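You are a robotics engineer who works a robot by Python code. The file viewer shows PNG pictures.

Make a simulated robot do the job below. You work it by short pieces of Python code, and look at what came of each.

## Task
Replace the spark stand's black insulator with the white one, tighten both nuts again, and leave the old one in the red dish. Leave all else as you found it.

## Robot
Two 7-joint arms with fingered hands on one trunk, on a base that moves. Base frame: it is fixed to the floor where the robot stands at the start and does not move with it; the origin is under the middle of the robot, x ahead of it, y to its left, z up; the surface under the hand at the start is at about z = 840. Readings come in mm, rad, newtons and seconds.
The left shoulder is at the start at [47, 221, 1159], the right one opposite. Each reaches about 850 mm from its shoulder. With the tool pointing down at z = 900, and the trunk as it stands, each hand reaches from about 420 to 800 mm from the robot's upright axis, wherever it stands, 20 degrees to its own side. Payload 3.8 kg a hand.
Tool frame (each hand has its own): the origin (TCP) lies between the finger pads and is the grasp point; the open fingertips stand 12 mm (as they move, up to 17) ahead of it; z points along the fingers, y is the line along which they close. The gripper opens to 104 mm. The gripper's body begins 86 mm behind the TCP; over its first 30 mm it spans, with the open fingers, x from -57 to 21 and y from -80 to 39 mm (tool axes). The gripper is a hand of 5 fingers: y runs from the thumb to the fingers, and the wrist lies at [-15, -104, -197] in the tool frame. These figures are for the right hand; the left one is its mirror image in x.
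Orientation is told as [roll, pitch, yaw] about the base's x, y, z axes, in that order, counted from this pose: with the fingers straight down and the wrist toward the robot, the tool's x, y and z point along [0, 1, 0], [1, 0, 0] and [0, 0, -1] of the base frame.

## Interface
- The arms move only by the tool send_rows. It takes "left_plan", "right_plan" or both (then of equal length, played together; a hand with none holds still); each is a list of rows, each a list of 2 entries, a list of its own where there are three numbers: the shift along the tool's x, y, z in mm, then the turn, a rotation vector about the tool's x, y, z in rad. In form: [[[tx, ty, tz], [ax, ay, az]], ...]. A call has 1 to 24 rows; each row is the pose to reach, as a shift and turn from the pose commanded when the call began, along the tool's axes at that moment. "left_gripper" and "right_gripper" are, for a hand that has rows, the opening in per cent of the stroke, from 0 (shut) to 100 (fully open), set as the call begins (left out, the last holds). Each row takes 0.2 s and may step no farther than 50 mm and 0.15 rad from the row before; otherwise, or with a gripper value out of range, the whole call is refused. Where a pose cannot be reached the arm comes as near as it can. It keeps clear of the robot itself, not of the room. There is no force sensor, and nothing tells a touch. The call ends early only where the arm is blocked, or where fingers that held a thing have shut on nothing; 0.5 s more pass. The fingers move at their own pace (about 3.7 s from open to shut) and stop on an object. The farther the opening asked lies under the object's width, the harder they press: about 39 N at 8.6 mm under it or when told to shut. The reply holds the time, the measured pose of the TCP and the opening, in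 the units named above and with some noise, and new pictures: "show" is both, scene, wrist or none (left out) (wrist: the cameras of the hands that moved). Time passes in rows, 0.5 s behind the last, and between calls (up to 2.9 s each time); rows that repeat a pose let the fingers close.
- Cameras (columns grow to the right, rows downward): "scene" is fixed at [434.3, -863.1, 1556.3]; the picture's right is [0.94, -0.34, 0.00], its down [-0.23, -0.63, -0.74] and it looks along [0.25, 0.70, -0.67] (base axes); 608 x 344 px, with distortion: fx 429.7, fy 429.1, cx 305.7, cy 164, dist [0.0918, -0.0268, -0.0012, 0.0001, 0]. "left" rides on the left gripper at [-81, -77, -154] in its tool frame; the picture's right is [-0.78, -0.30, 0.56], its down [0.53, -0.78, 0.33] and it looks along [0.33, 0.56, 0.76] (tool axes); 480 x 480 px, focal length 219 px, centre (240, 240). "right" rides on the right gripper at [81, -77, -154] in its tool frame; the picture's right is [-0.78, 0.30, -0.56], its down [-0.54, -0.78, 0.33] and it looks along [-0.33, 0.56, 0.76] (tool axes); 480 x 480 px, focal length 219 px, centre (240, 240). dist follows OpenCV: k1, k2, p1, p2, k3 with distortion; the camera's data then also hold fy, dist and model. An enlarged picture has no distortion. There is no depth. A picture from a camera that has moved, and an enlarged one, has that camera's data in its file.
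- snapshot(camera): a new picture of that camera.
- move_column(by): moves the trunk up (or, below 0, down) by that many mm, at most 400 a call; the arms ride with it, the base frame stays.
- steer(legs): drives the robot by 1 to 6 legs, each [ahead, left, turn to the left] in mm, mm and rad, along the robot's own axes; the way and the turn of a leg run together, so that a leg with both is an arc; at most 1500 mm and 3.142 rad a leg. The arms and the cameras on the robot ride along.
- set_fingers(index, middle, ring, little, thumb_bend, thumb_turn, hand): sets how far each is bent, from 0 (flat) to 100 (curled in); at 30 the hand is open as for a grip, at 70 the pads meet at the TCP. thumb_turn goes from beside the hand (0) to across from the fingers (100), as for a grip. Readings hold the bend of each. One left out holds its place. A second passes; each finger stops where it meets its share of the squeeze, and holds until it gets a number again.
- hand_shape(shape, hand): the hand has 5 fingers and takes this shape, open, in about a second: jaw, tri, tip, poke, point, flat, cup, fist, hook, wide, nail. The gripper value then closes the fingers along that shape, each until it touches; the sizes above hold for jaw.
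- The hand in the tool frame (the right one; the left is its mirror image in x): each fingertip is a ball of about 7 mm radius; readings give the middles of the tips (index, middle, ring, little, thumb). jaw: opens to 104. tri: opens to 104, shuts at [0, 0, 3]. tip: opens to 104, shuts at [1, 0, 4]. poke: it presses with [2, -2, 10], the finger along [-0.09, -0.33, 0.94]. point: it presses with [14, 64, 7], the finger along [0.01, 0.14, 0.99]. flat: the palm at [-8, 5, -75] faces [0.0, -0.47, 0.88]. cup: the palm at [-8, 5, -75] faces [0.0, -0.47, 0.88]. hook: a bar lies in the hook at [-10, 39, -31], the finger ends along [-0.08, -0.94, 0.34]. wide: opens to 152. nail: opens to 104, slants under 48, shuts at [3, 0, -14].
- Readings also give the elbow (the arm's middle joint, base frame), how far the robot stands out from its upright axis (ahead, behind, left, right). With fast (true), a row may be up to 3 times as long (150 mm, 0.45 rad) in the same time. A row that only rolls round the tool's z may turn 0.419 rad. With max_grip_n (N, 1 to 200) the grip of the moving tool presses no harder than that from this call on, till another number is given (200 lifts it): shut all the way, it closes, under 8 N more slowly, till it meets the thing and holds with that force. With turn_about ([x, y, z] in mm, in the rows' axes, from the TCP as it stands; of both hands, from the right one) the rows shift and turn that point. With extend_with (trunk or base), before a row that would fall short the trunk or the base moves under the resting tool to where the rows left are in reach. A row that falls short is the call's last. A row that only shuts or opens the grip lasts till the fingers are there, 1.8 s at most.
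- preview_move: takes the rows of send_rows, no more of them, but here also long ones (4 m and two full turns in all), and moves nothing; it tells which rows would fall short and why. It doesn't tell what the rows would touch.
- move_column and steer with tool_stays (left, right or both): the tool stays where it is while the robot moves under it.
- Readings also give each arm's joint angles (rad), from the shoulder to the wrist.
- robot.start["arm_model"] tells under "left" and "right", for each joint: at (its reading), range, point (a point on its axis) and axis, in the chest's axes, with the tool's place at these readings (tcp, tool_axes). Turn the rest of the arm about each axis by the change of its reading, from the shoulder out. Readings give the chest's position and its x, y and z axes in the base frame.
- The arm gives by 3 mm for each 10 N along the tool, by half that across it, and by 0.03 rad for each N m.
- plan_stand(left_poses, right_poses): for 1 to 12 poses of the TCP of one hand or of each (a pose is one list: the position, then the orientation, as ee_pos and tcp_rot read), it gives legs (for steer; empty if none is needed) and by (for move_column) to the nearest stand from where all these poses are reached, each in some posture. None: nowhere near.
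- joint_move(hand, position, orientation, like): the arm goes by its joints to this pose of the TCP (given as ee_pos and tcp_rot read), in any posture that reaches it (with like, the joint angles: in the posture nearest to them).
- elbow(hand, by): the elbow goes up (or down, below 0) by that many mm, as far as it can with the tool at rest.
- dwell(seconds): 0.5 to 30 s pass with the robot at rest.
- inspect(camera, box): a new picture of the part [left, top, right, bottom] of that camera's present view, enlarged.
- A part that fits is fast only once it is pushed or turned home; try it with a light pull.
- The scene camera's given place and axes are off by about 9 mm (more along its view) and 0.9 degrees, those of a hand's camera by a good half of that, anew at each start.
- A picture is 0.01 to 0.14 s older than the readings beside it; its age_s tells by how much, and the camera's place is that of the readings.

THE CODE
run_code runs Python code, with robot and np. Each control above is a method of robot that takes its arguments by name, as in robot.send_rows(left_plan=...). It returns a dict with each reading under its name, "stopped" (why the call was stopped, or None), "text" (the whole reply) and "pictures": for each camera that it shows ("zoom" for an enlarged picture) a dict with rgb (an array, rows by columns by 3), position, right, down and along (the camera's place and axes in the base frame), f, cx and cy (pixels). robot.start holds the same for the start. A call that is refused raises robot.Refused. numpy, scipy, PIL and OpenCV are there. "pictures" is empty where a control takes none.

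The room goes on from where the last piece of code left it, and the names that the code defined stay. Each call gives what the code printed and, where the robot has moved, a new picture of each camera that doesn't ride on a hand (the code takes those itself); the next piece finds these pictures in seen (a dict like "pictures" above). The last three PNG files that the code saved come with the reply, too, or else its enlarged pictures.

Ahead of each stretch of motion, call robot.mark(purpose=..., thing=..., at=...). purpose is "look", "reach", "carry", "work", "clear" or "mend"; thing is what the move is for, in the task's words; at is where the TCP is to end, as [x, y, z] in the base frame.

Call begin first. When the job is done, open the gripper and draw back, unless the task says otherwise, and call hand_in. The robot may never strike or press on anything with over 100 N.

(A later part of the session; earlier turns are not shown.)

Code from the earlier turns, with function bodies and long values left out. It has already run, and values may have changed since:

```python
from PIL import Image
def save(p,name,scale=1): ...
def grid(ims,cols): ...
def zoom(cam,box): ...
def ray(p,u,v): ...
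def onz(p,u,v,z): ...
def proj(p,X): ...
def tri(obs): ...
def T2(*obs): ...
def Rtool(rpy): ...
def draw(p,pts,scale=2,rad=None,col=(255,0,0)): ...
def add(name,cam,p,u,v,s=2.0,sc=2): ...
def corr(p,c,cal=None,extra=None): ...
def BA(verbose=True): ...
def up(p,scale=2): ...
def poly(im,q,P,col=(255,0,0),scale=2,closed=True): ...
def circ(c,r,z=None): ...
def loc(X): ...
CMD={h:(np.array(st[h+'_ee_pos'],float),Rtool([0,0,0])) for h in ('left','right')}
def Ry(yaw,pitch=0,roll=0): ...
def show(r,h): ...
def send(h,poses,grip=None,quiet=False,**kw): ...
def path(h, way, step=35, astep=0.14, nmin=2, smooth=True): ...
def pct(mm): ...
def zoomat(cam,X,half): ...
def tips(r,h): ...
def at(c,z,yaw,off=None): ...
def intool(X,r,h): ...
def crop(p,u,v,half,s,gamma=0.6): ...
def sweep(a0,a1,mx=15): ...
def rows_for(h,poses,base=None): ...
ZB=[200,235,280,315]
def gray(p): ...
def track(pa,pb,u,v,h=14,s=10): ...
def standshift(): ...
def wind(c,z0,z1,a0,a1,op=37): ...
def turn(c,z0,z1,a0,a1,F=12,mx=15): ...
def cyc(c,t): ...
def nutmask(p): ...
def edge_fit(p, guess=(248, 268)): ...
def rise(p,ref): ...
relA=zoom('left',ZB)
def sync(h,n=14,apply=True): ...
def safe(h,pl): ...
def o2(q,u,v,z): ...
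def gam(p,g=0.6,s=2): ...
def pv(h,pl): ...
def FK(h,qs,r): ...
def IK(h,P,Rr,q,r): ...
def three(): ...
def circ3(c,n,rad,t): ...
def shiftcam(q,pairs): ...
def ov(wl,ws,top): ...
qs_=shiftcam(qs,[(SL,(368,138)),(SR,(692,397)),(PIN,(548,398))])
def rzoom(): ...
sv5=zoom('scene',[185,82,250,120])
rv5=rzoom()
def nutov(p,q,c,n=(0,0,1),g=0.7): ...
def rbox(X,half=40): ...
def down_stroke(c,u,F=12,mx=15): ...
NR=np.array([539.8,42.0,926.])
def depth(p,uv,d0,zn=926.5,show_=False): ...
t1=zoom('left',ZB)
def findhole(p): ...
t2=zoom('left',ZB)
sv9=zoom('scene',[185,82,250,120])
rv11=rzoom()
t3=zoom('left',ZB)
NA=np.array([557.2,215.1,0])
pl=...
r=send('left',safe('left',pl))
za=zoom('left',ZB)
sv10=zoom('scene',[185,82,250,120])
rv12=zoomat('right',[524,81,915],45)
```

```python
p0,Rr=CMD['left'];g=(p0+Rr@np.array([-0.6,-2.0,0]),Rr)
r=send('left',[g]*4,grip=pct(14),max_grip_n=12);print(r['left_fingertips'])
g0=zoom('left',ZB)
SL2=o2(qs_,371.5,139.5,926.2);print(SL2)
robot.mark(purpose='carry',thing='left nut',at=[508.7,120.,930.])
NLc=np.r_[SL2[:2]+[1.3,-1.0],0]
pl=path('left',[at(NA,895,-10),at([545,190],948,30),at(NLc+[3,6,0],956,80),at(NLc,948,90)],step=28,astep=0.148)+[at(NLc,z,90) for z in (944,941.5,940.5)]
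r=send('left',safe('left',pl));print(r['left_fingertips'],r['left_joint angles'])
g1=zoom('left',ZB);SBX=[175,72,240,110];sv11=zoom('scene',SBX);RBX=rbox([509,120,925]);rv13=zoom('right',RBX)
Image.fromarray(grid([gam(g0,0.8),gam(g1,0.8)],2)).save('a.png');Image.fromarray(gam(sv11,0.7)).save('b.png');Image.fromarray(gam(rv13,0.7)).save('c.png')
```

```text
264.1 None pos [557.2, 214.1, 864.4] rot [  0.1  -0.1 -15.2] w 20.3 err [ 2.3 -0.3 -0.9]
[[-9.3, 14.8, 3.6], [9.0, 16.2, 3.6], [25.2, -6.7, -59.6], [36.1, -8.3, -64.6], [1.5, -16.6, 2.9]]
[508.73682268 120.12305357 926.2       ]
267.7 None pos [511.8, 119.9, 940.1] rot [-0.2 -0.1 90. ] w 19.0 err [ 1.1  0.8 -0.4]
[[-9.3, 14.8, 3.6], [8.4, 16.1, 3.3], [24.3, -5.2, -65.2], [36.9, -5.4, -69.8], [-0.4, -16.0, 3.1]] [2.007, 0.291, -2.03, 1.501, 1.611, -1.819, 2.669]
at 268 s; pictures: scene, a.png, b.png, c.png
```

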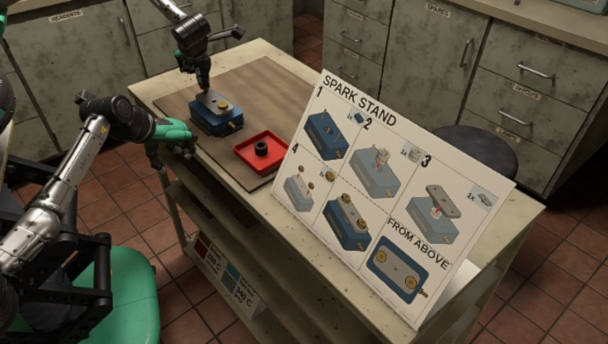

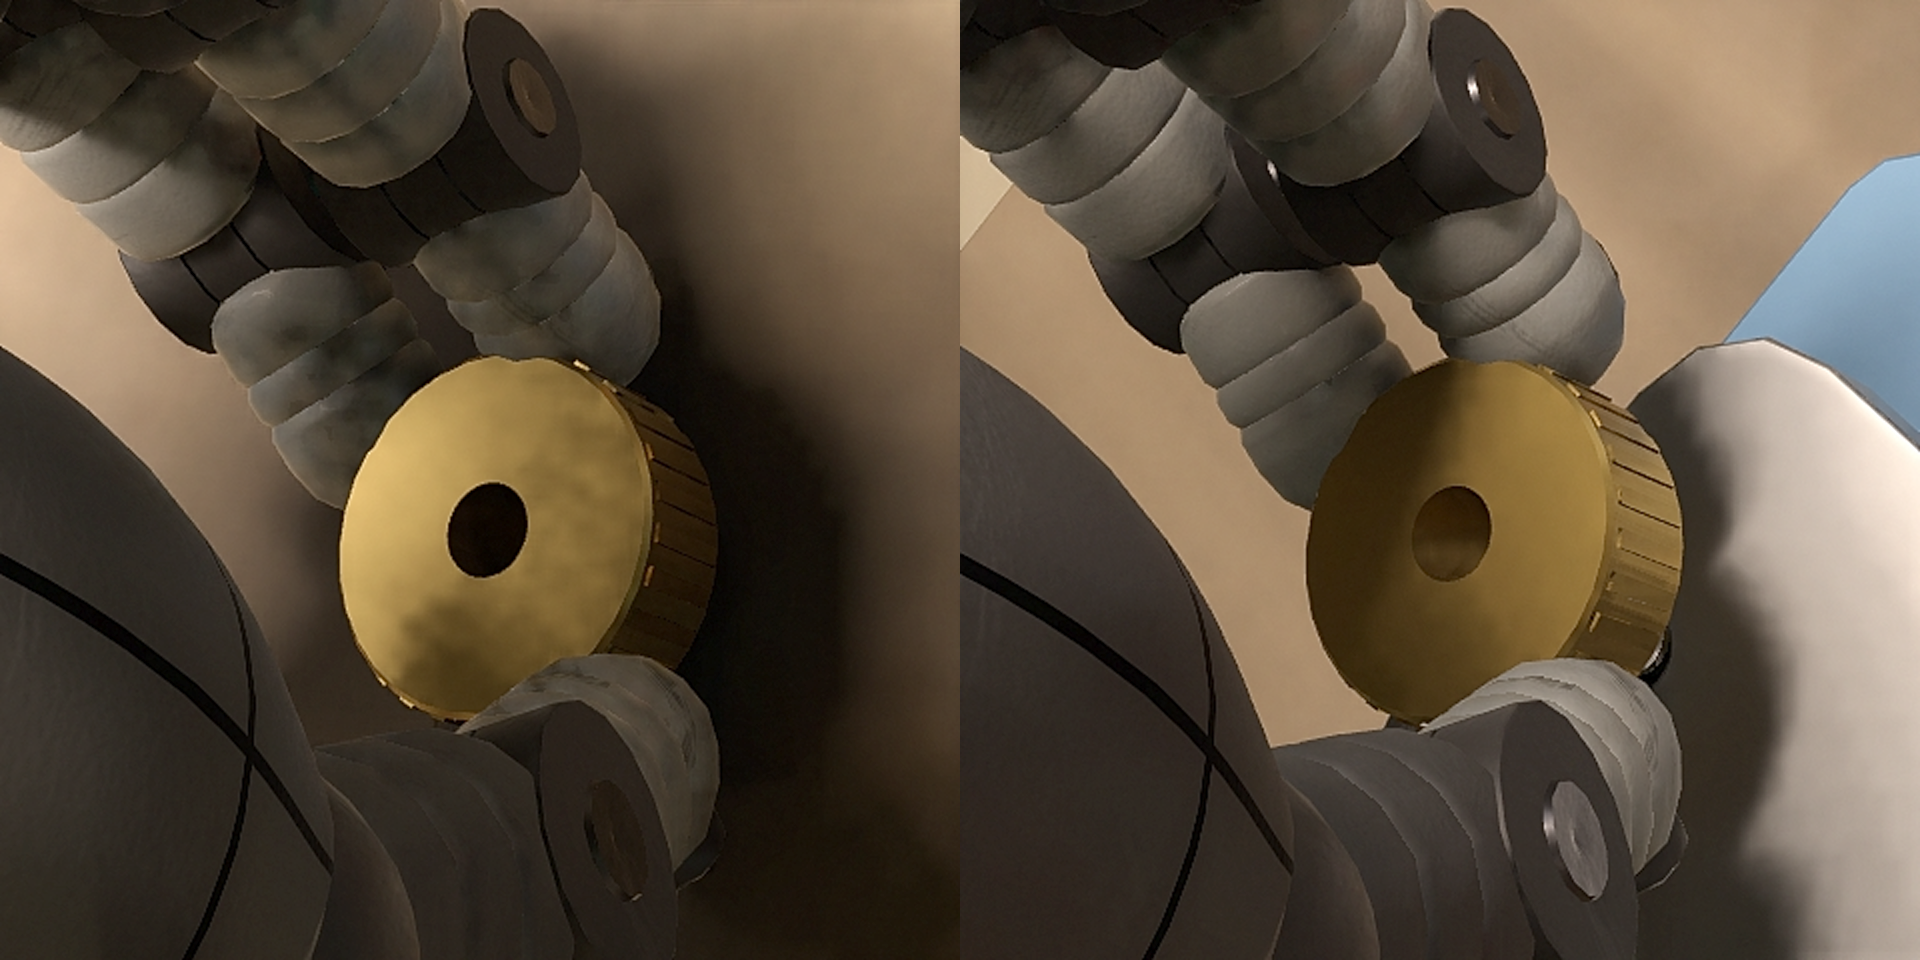

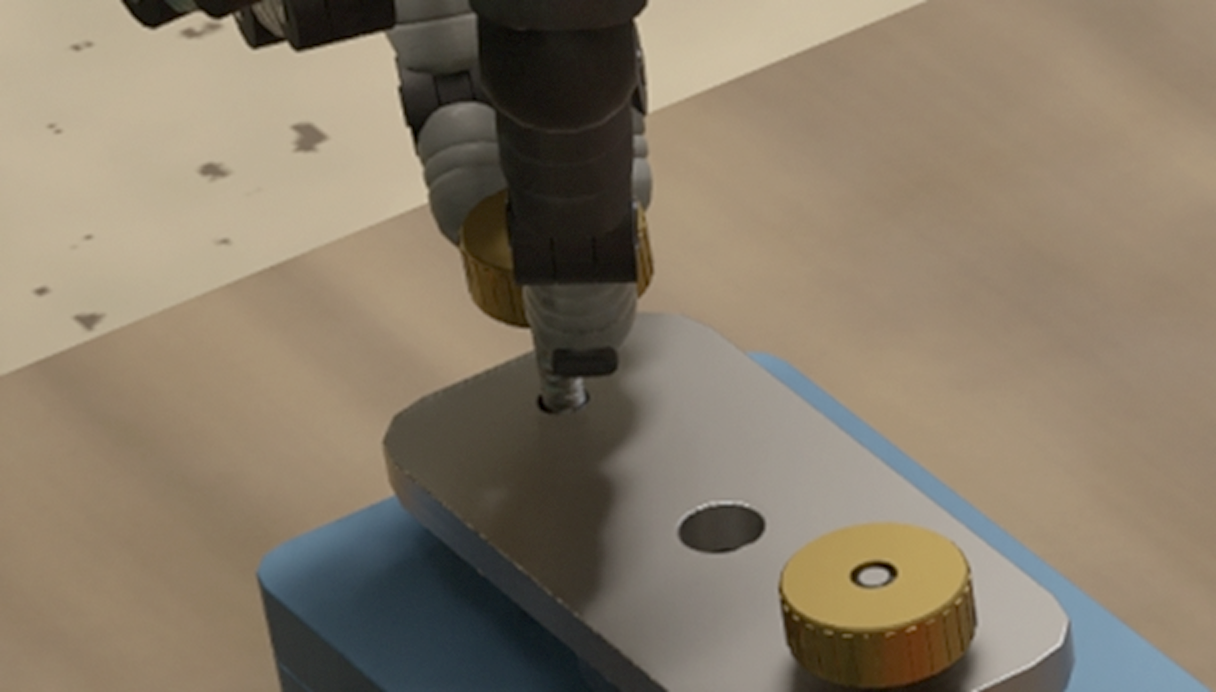

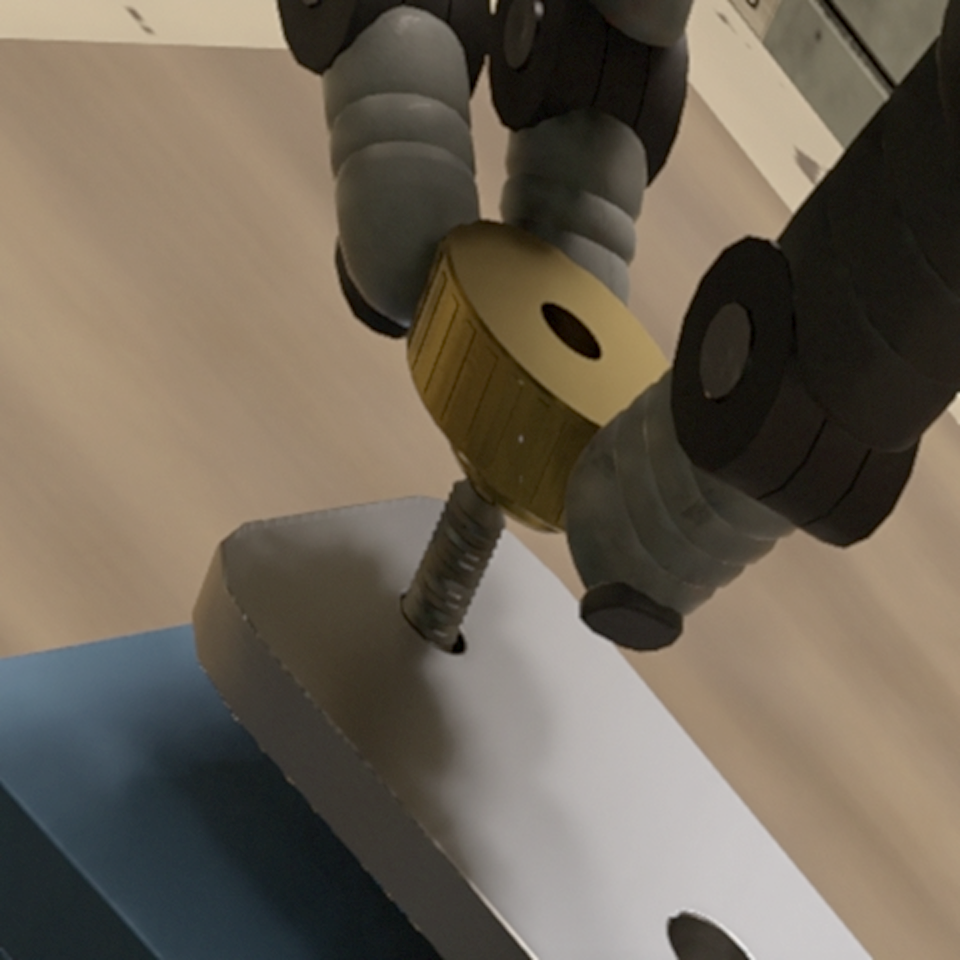

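```python
qsL=corr(sv11,'scene');qsL['cx']+=-0.25
qrL=shiftcam(corr(rv13,'right'),[(SL2,(485.4,493.4))])
nt=T2((qsL,552,232),(qrL,572,330));print(nt)
ql=shiftcam(corr(g1,'left'),[(nt[0],(491,533))])
im=nutov(g1,ql,nt[0]);poly(im,ql,circ(SL2,3,912.9),(255,0,255));Image.fromarray(im[300:800,280:830]).resize((1100,1000),Image.LANCZOS).save('a.png')
Image.fromarray(nutov(rv13,qrL,nt[0])[180:680,330:780]).resize((900,1000),Image.LANCZOS).save('b.png')
im=nutov(sv11,qsL,nt[0]);poly(im,qsL,circ(SL2,3,912.9),(255,0,255));Image.fromarray(im[130:450,410:710]).resize((900,960),Image.LANCZOS).save('c.png')
```

```text
shift [ 2.4 23.8] [array([ 0., -0.])]
(array([511. , 120.2, 941.2]), array([0.8, 0.8]))
shift [11.1 -7.1] [array([0., 0.])]
at 268 s; pictures: a.png, b.png, c.png
```

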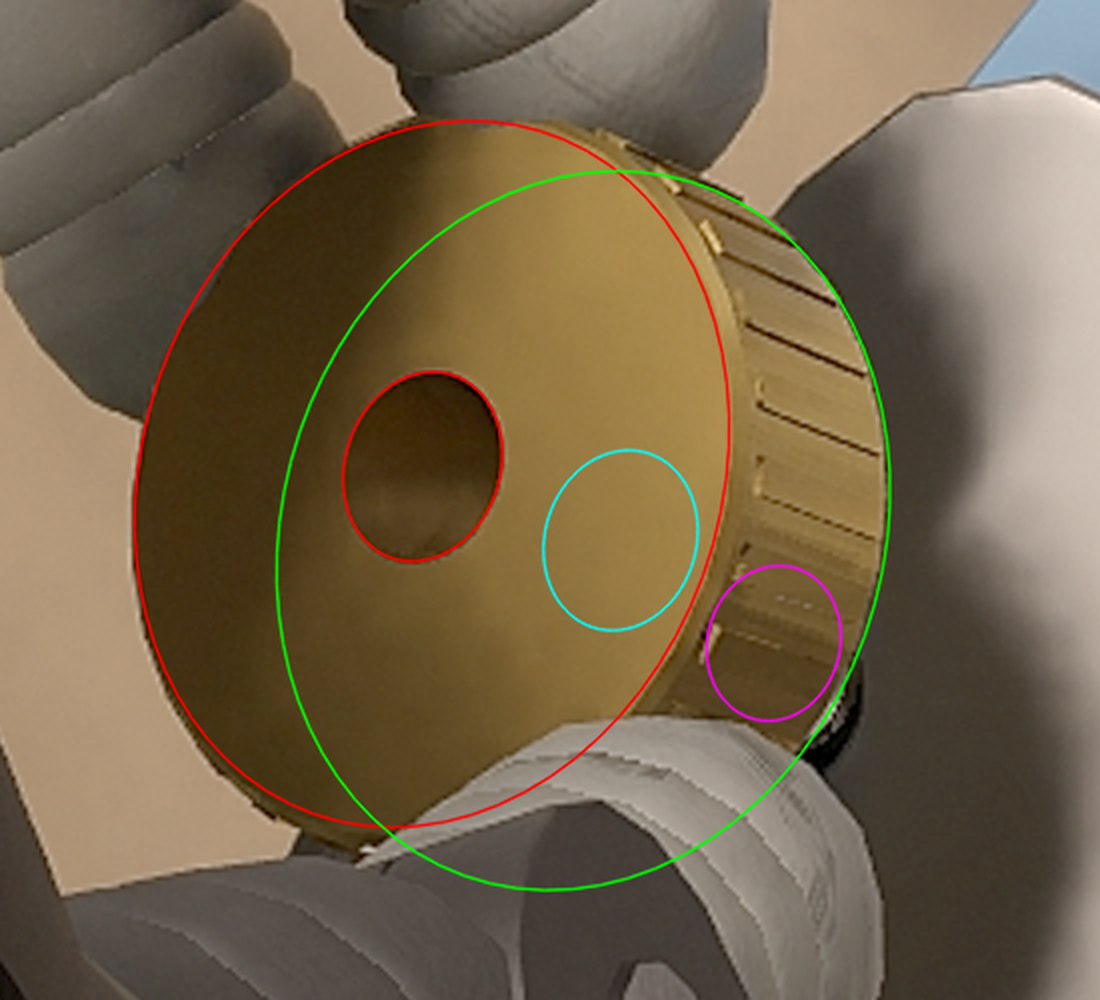

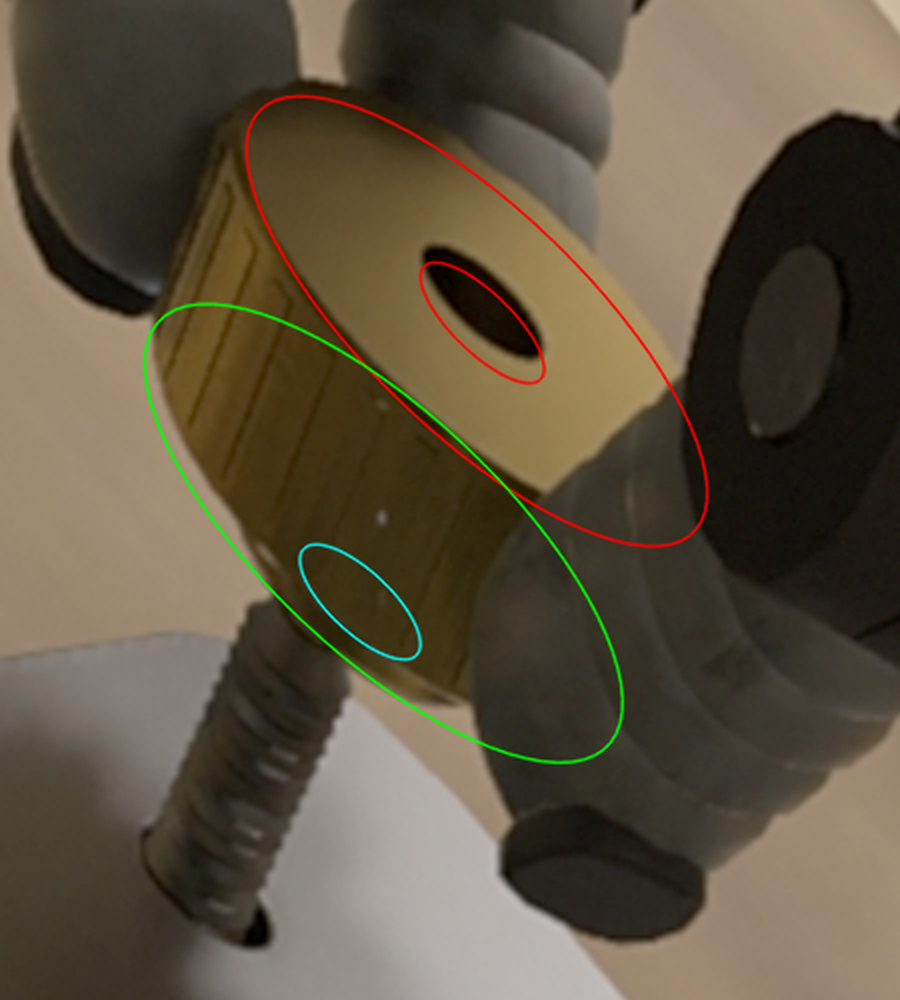

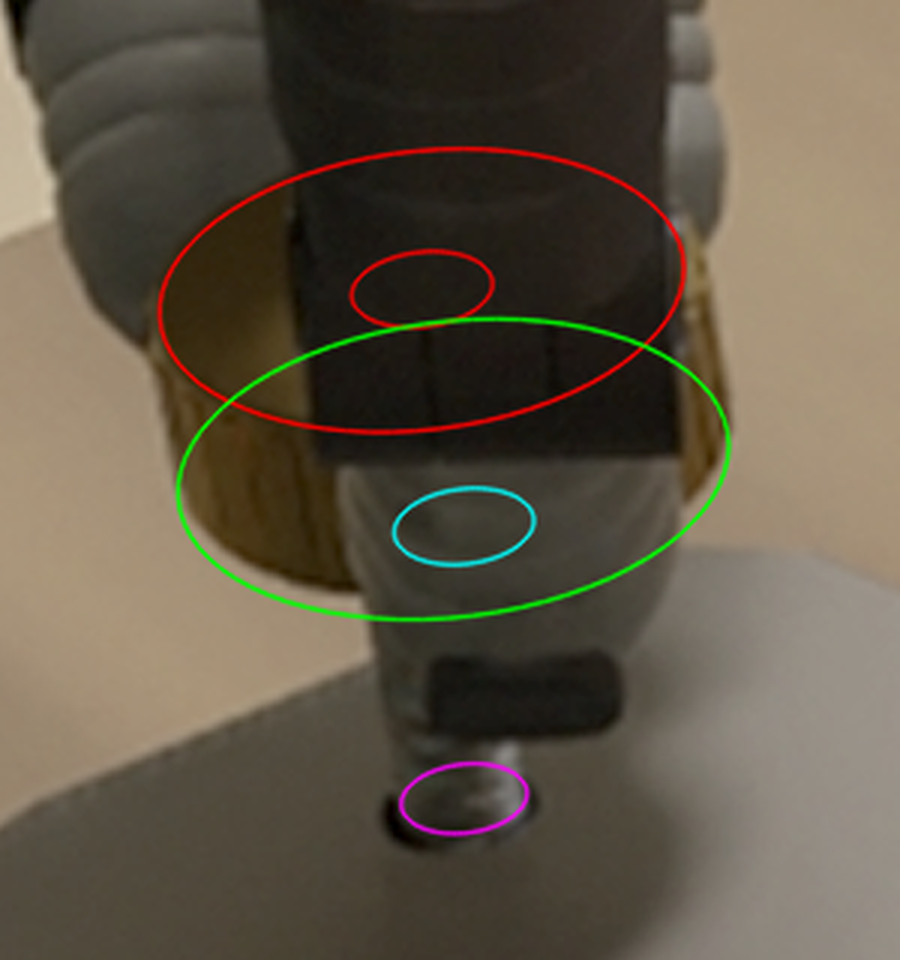

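```python
nt=T2((qsL,551.3,224),(qrL,572,330));print(nt)
e=SL2[:2]-nt[0][:2];print(e);assert np.linalg.norm(e)<3.5
NLc=NLc+np.r_[e,0]
r=send('left',[at(NLc,z,90) for z in (939.8,939,938.6)])
g2=zoom('left',ZB);sv12=zoom('scene',SBX);rv14=zoom('right',RBX)
d,c=track(rv13,rv14,112,280,22,8);print(d,c)
cN=np.r_[SL2[:2],nt[0][2]-1.9]
Image.fromarray(nutov(rv14,qrL,cN)[180:680,330:780]).resize((900,1000),Image.LANCZOS).save('b.png')
Image.fromarray(nutov(sv12,qsL,cN)[130:450,410:710]).resize((900,960),Image.LANCZOS).save('c.png');save(g2,'a.png',2)
```

```text
(array([511.2, 120.8, 941.5]), array([0.3, 0.3]))
[-2.46317732 -0.67694643]
268.6 None pos [509.0, 118.7, 938.4] rot [-0.2 -0.1 89.9] w 19.0 err [ 0.7  0.3 -0.2]
[ 0.   -0.25] 0.9966219067573547
at 269 s; pictures: scene, b.png, c.png, a.png
```

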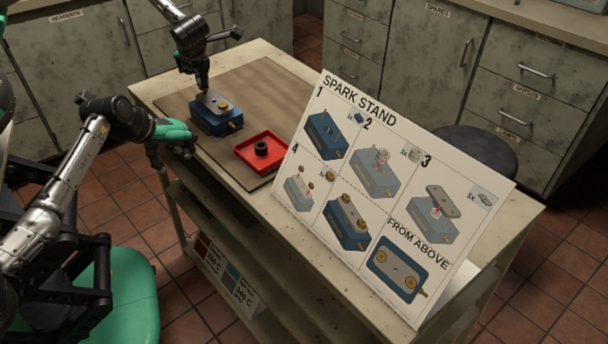

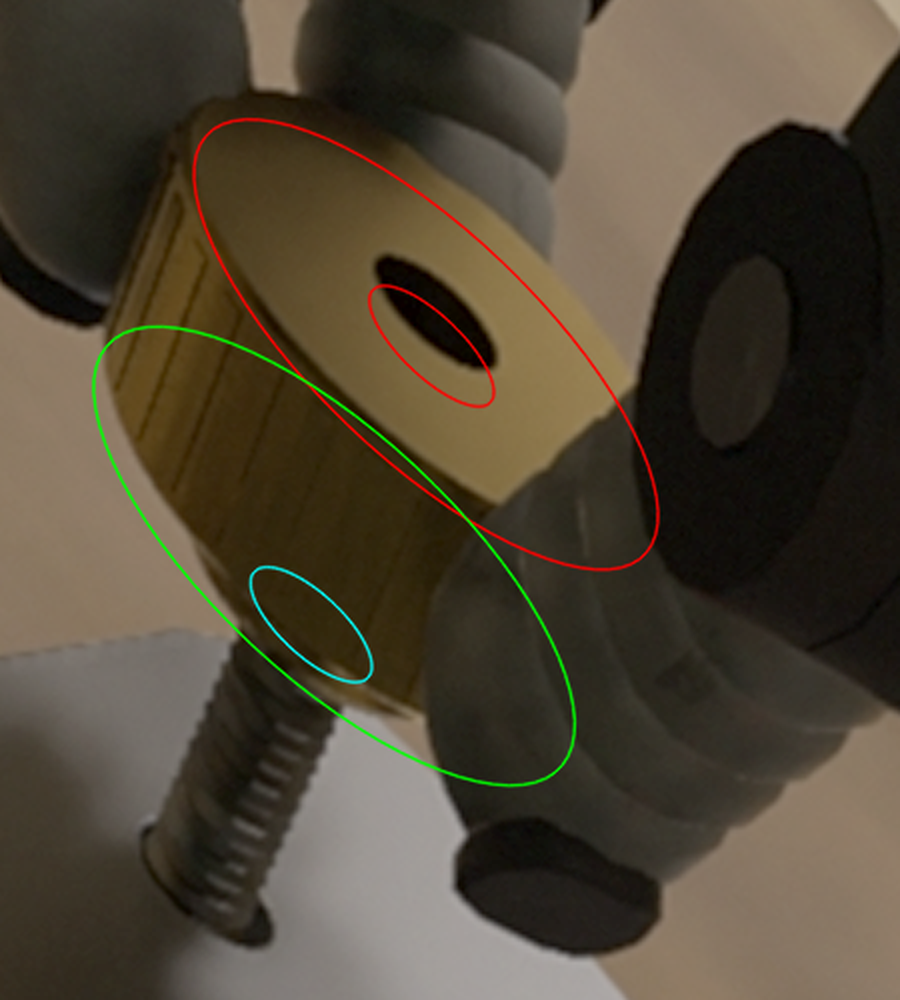

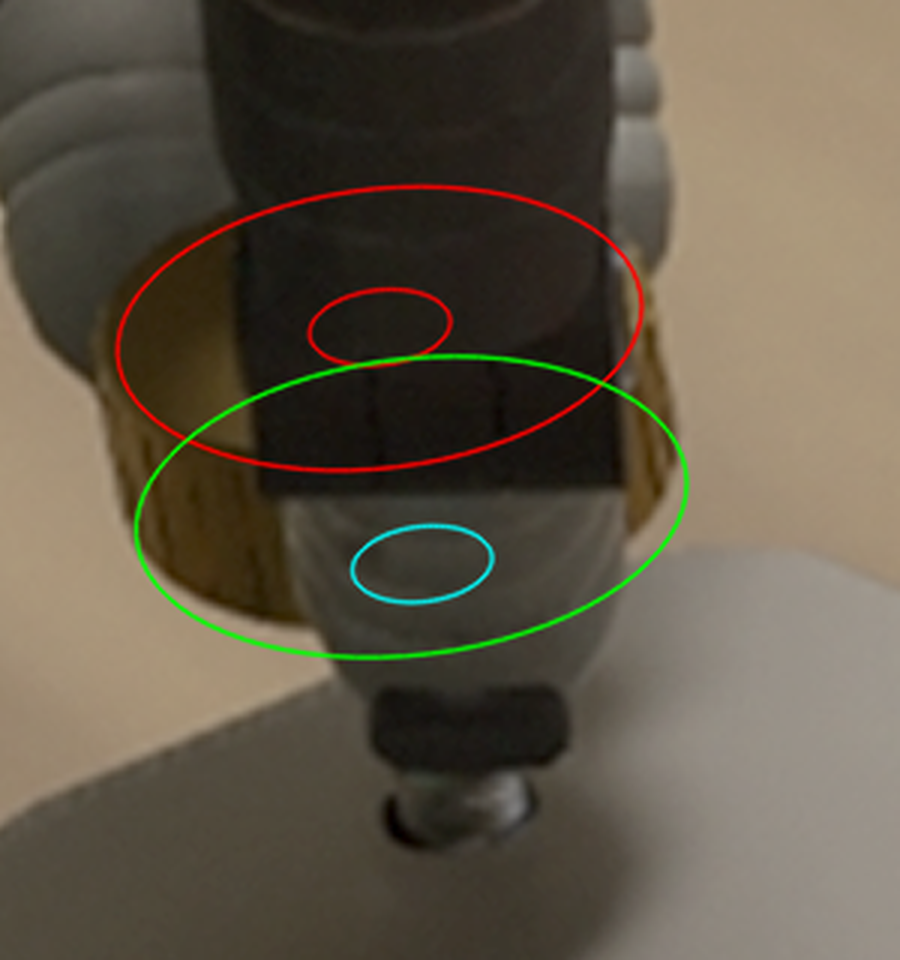

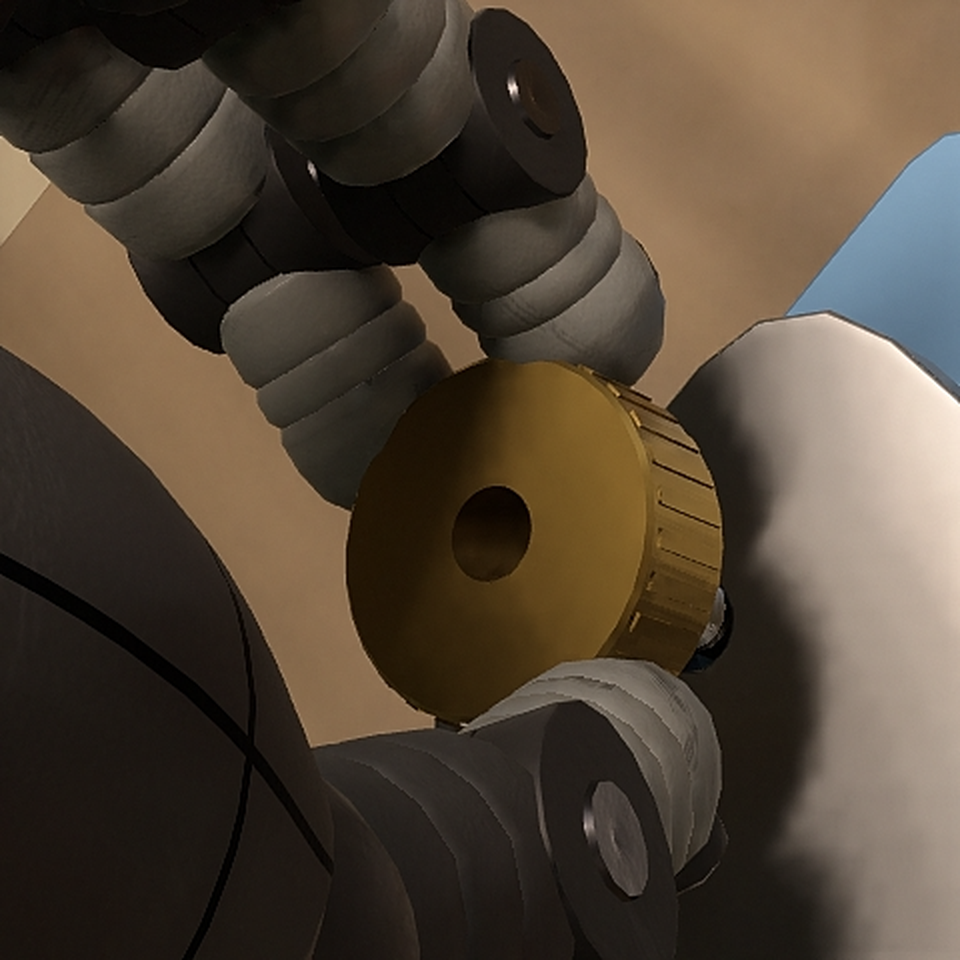

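```python
NLc=NLc+[0.4,-0.2,0]
r=send('left',[at(NLc,z,90) for z in (938,937,935.7,934,932,930.2,929.0)])
g4=zoom('left',ZB);rv15=zoom('right',RBX)
Image.fromarray(grid([gam(g4,0.8),gam(rv15,0.7)],2)).save('a.png');print(r['left_fingertips'])
```

```text
270.3 None pos [508.1, 118.8, 930.0] rot [-0.2 -0.1 90. ] w 17.6 err [-0.6  0.6  1. ]
[[-9.3, 14.8, 3.6], [8.4, 16.1, 3.3], [24.3, -3.9, -65.1], [36.9, -5.4, -69.8], [-0.4, -16.0, 3.1]]
at 270 s; pictures: scene, a.png
```

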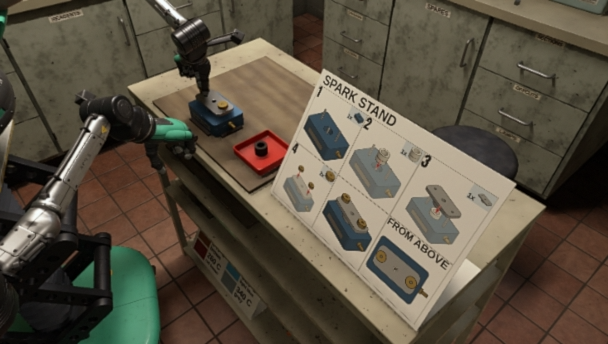

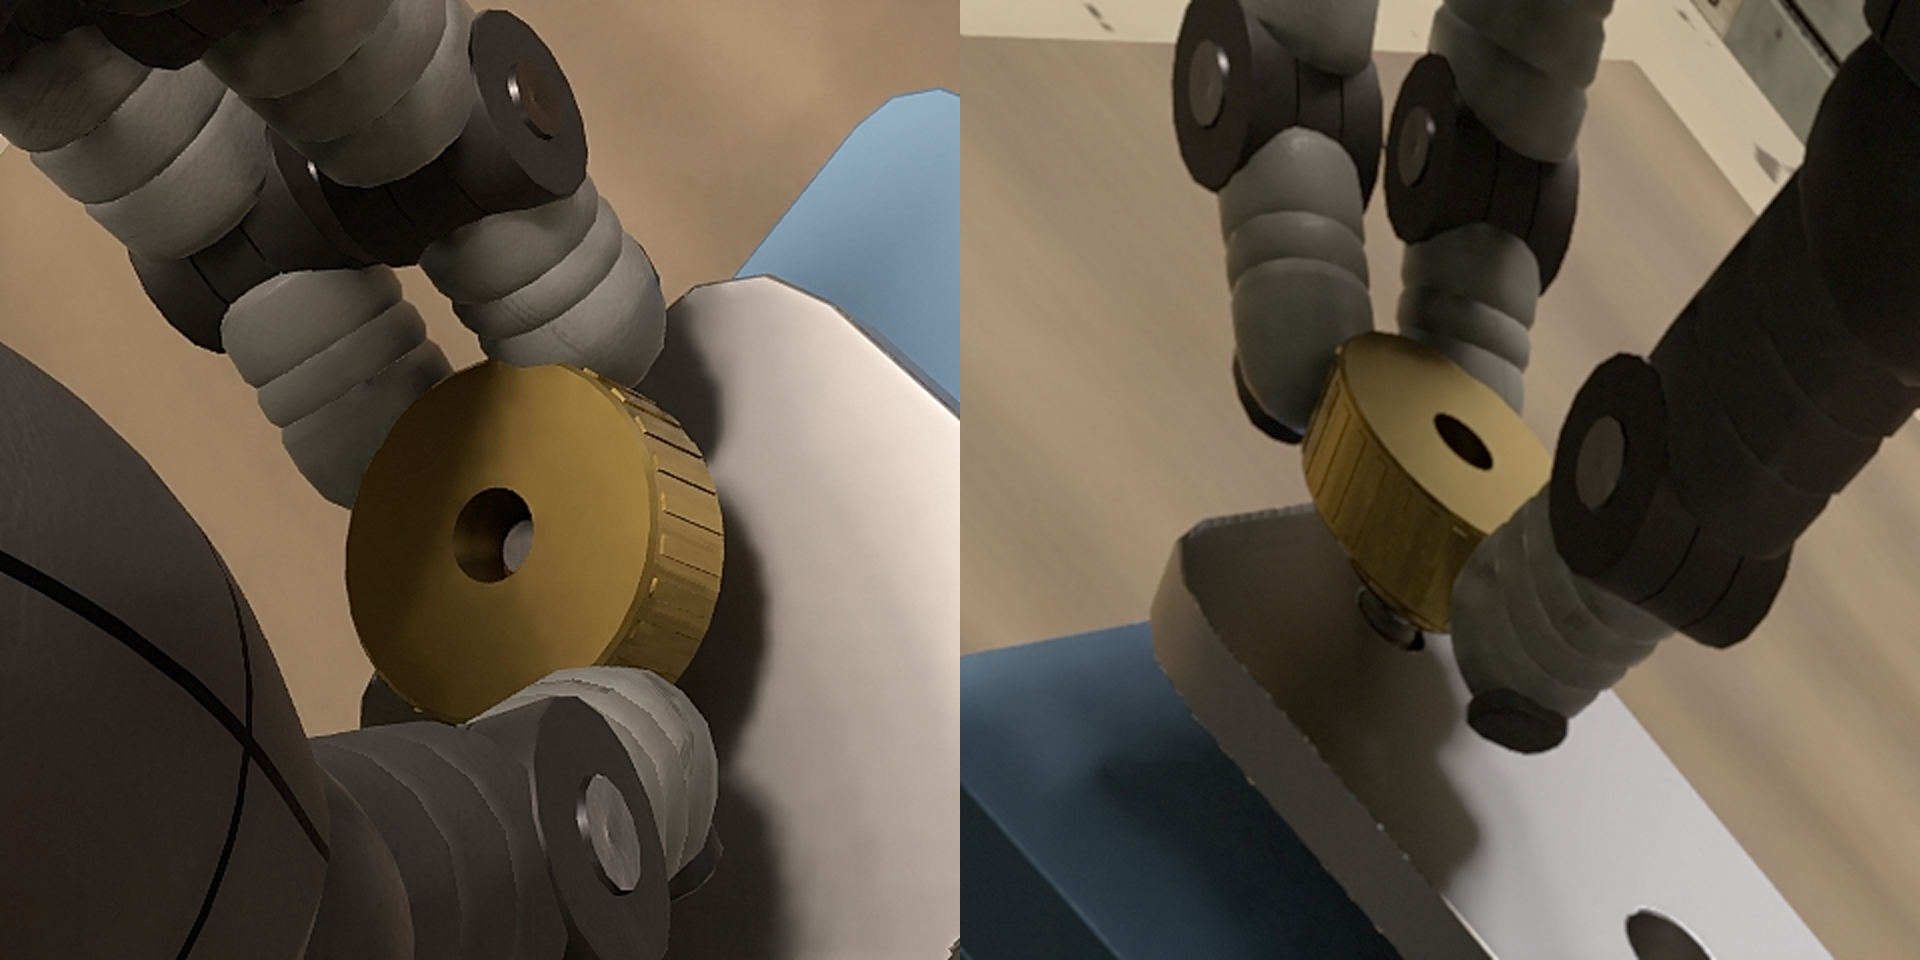

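```python
robot.mark(purpose='work',thing='left nut',at=[508.5,119.7,926.])
NL=np.array([508.4,119.6,926.]);A0,A1=-180,90
off1=[0.5,0.5,0]
d0=CMD['left'][0]-at(NL,929.0,90,off1)[0]
pl=[]
for a in sweep(90,A0,12.5):
    s=(90-a)/270;p,Rr=at(NL,928.6-0.9*s,a,off1);pl.append((p+d0*max(0,1-s*2.5),Rr))
r=send('left',safe('left',pl));print(r['left_fingertips'])
g5=zoom('left',ZB)
za,zb=down_stroke(NL,3.3-0.6)
Image.fromarray(grid([gam(g5,0.8),gam(zb,0.8)],2)).save('a.png')
```

```text
275.4 None pos [509.4, 120.2, 927.2] rot [ 1.000e-01 -2.000e-01  1.799e+02] w 18.2 err [ 0.5  0.1 -0.5]
[[-9.5, 14.8, 4.1], [8.6, 15.1, 4.2], [24.3, -3.9, -65.1], [36.9, -5.4, -69.8], [-0.1, -18.1, 3.3]]
280.9 None pos [509.6, 118.9, 929.5] rot [-0.2  0.1 90. ] w 34.7 err [ 0.5 -0.7  0.8]
286.1 None pos [508.9, 119.9, 928.7] rot [-1.000e-01 -2.000e-01 -1.801e+02] w 18.0 err [ 0.5 -0.4  1.2]
   tips [[-9.1, 14.9, 3.9], [8.4, 16.0, 4.0], [0.9, -17.9, 3.1]]
at 286 s; pictures: scene, a.png
```

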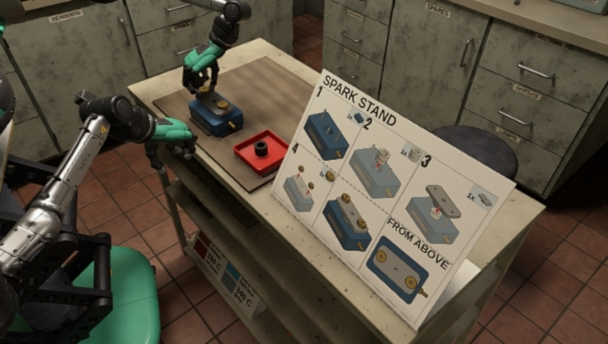

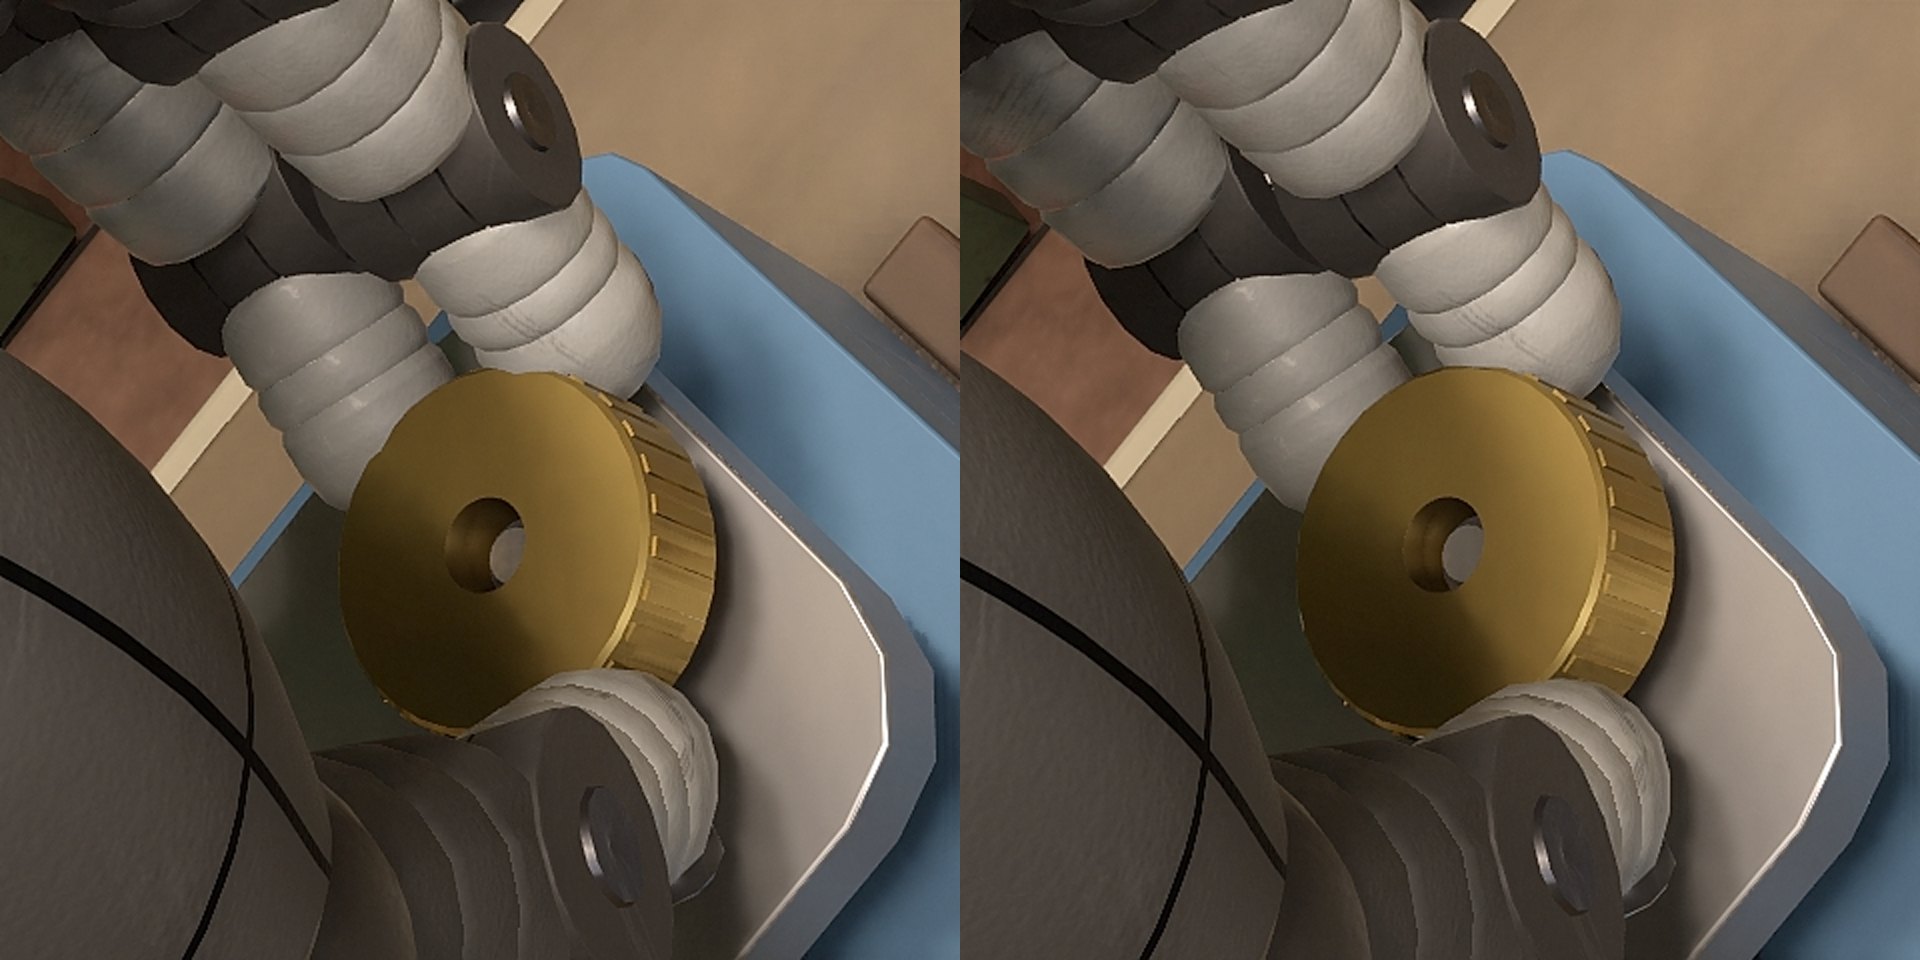

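```python
up_=2.5
for k in range(3):
    za,zb=down_stroke(NL,up_-0.5);up_-=0.75
    if k>0: print(findhole(zb),depth(zb,findhole(zb),up_+0.47))
Image.fromarray(grid([gam(za,0.8),gam(zb,0.8)],2)).save('a.png')
```

```text
291.6 None pos [508.1, 120.1, 928.0] rot [-0.2  0.  90.4] w 35.1 err [-1.   0.5  0. ]
296.9 None pos [508.7, 119.2, 926.3] rot [  0.2  -0.4 179.7] w 20.3 err [ 0.3 -1.1 -0.5]
   tips [[-8.3, 14.7, 3.1], [9.4, 14.7, 2.7], [-0.8, -17.1, 2.3]]
302.3 None pos [508.8, 120.5, 927.1] rot [ 0.2 -0.1 90.2] w 38.6 err [-0.3  0.9 -0.1]
307.3 None pos [507.8, 119.6, 926.7] rot [   0.6   -0.2 -179.7] w 21.6 err [-0.6 -0.7  0.7]
   tips [[-8.0, 17.3, 4.1], [9.3, 16.3, 2.6], [-1.3, -17.2, 2.2]]
(np.int64(495), np.int64(527)) {'d': np.float64(1.521), 'side': 0.018, 'r': np.float64(3.35), 'r2': np.float64(2.01), 'c': [507.4, 119.7, 926.5]}
312.6 None pos [509.8, 119.8, 927.5] rot [-0.2  0.1 90.2] w 38.6 err [0.7 0.2 1. ]
317.8 None pos [508.7, 120.4, 925.7] rot [ 1.0e-01 -2.0e-01 -1.8e+02] w 21.5 err [0.3 0.1 0.1]
   tips [[-8.5, 16.0, 3.1], [9.1, 15.5, 4.1], [1.5, -16.9, 2.0]]
(np.int64(483), np.int64(535)) {'d': np.float64(0.752), 'side': -0.001, 'r': np.float64(3.35), 'r2': np.float64(2.0), 'c': [507.4, 117.6, 926.5]}
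at 318 s; pictures: scene, a.png
```

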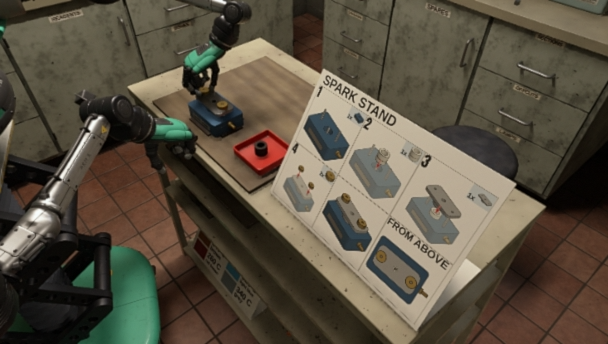

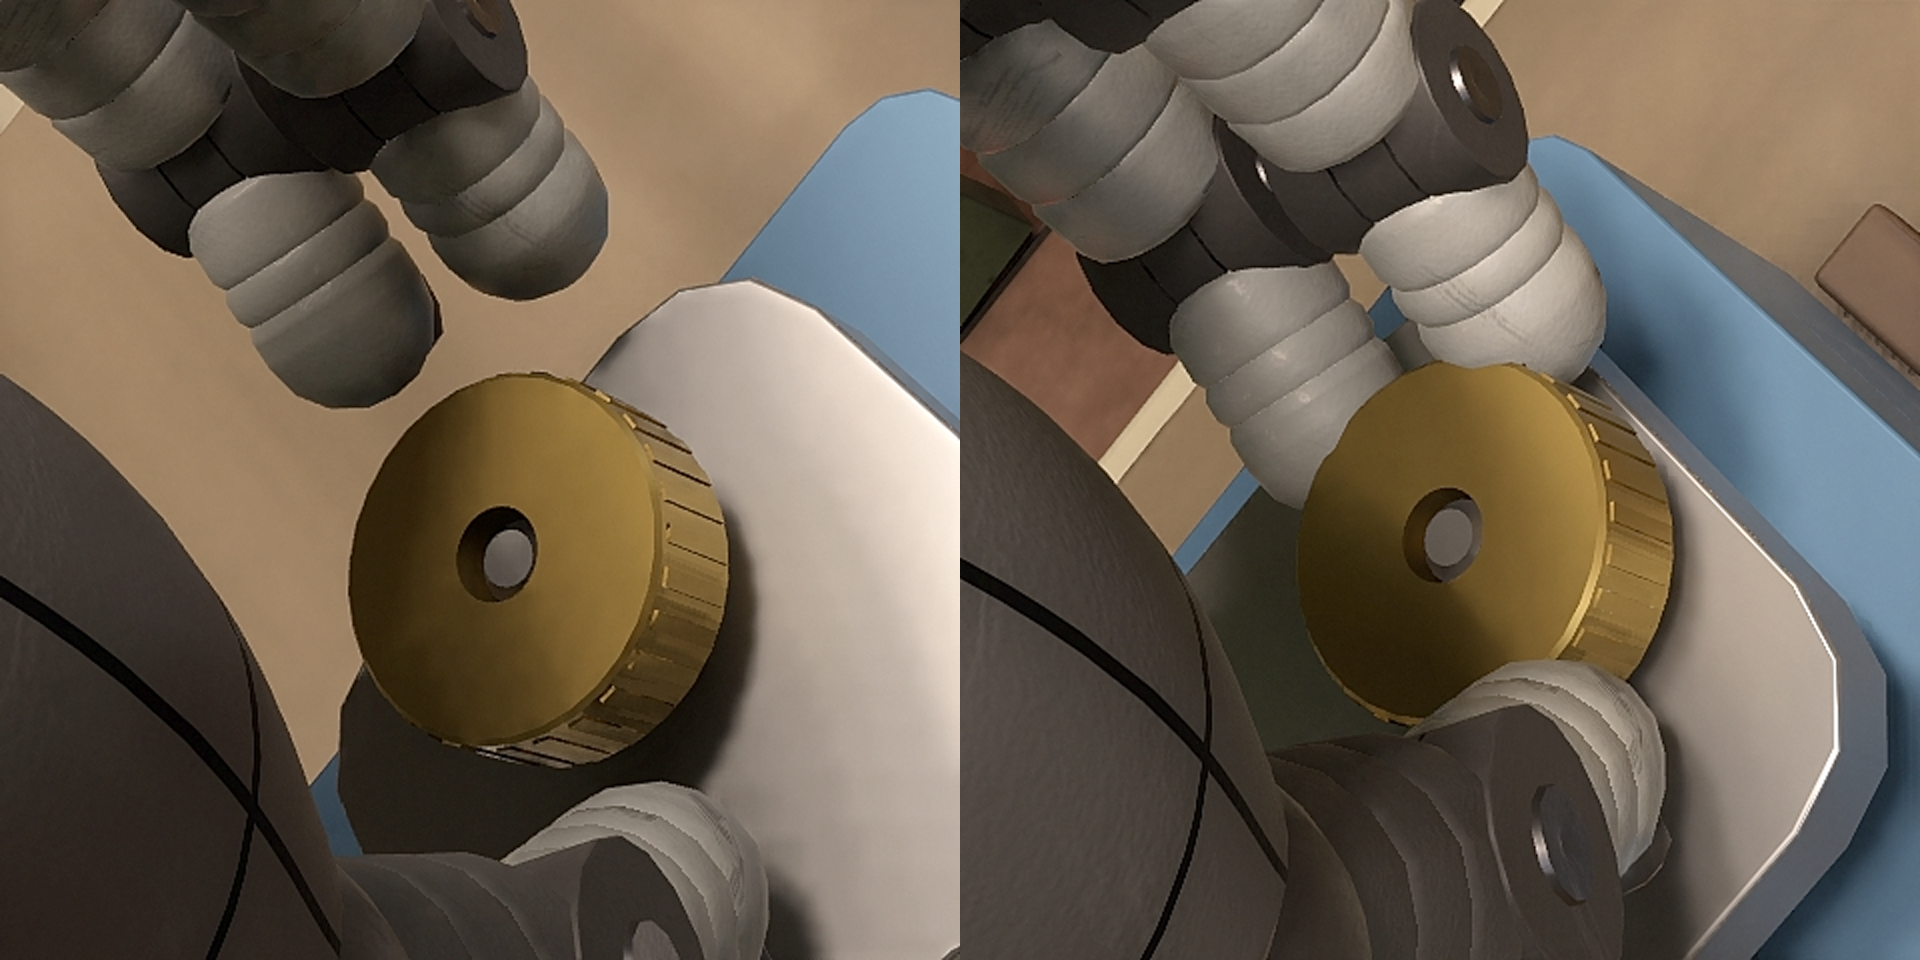

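```python
wind(NL,CMD['left'][0][2],925.9,A0,A1)
u0=zoom('left',ZB);print(depth(u0,findhole(u0),0.75))
r=turn(NL,925.9,925.6,A1,-70,F=24,mx=11)
u1=zoom('left',ZB);print(depth(u1,findhole(u1),0.4));p=standshift()
Image.fromarray(grid([gam(u0,0.8),gam(u1,0.8)],2)).save('a.png');save(p,'b.png',2)
```

```text
323.2 None pos [509.8, 119.9, 924.8] rot [ 0.1  0.2 90. ] w 37.3 err [ 0.7  0.3 -1.1]
{'d': np.float64(0.74), 'side': 0.011, 'r': np.float64(3.3), 'r2': np.float64(1.97), 'c': [508.1, 118.6, 926.5]}
327.9 None pos [508.1, 119.9, 926.6] rot [  0.    0.1 -69.8] w 18.2 err [0.4 0.5 1. ]
   tips [[-8.3, 13.6, 4.1], [8.2, 16.6, 3.2], [-2.3, -17.3, 3.6]]
{'d': np.float64(0.343), 'side': 0.021, 'r': np.float64(3.33), 'r2': np.float64(2.0), 'c': [508.9, 119.3, 926.5]}
[('Lcorner', [0.9, 1.4], 0.57), ('nipple', [-0.3, 0.5], 1.0), ('nutR', [0.0, 0.6], 0.79), ('Ncorner', [-0.2, 1.0], 1.0)]
at 328 s; pictures: scene, a.png, b.png
```

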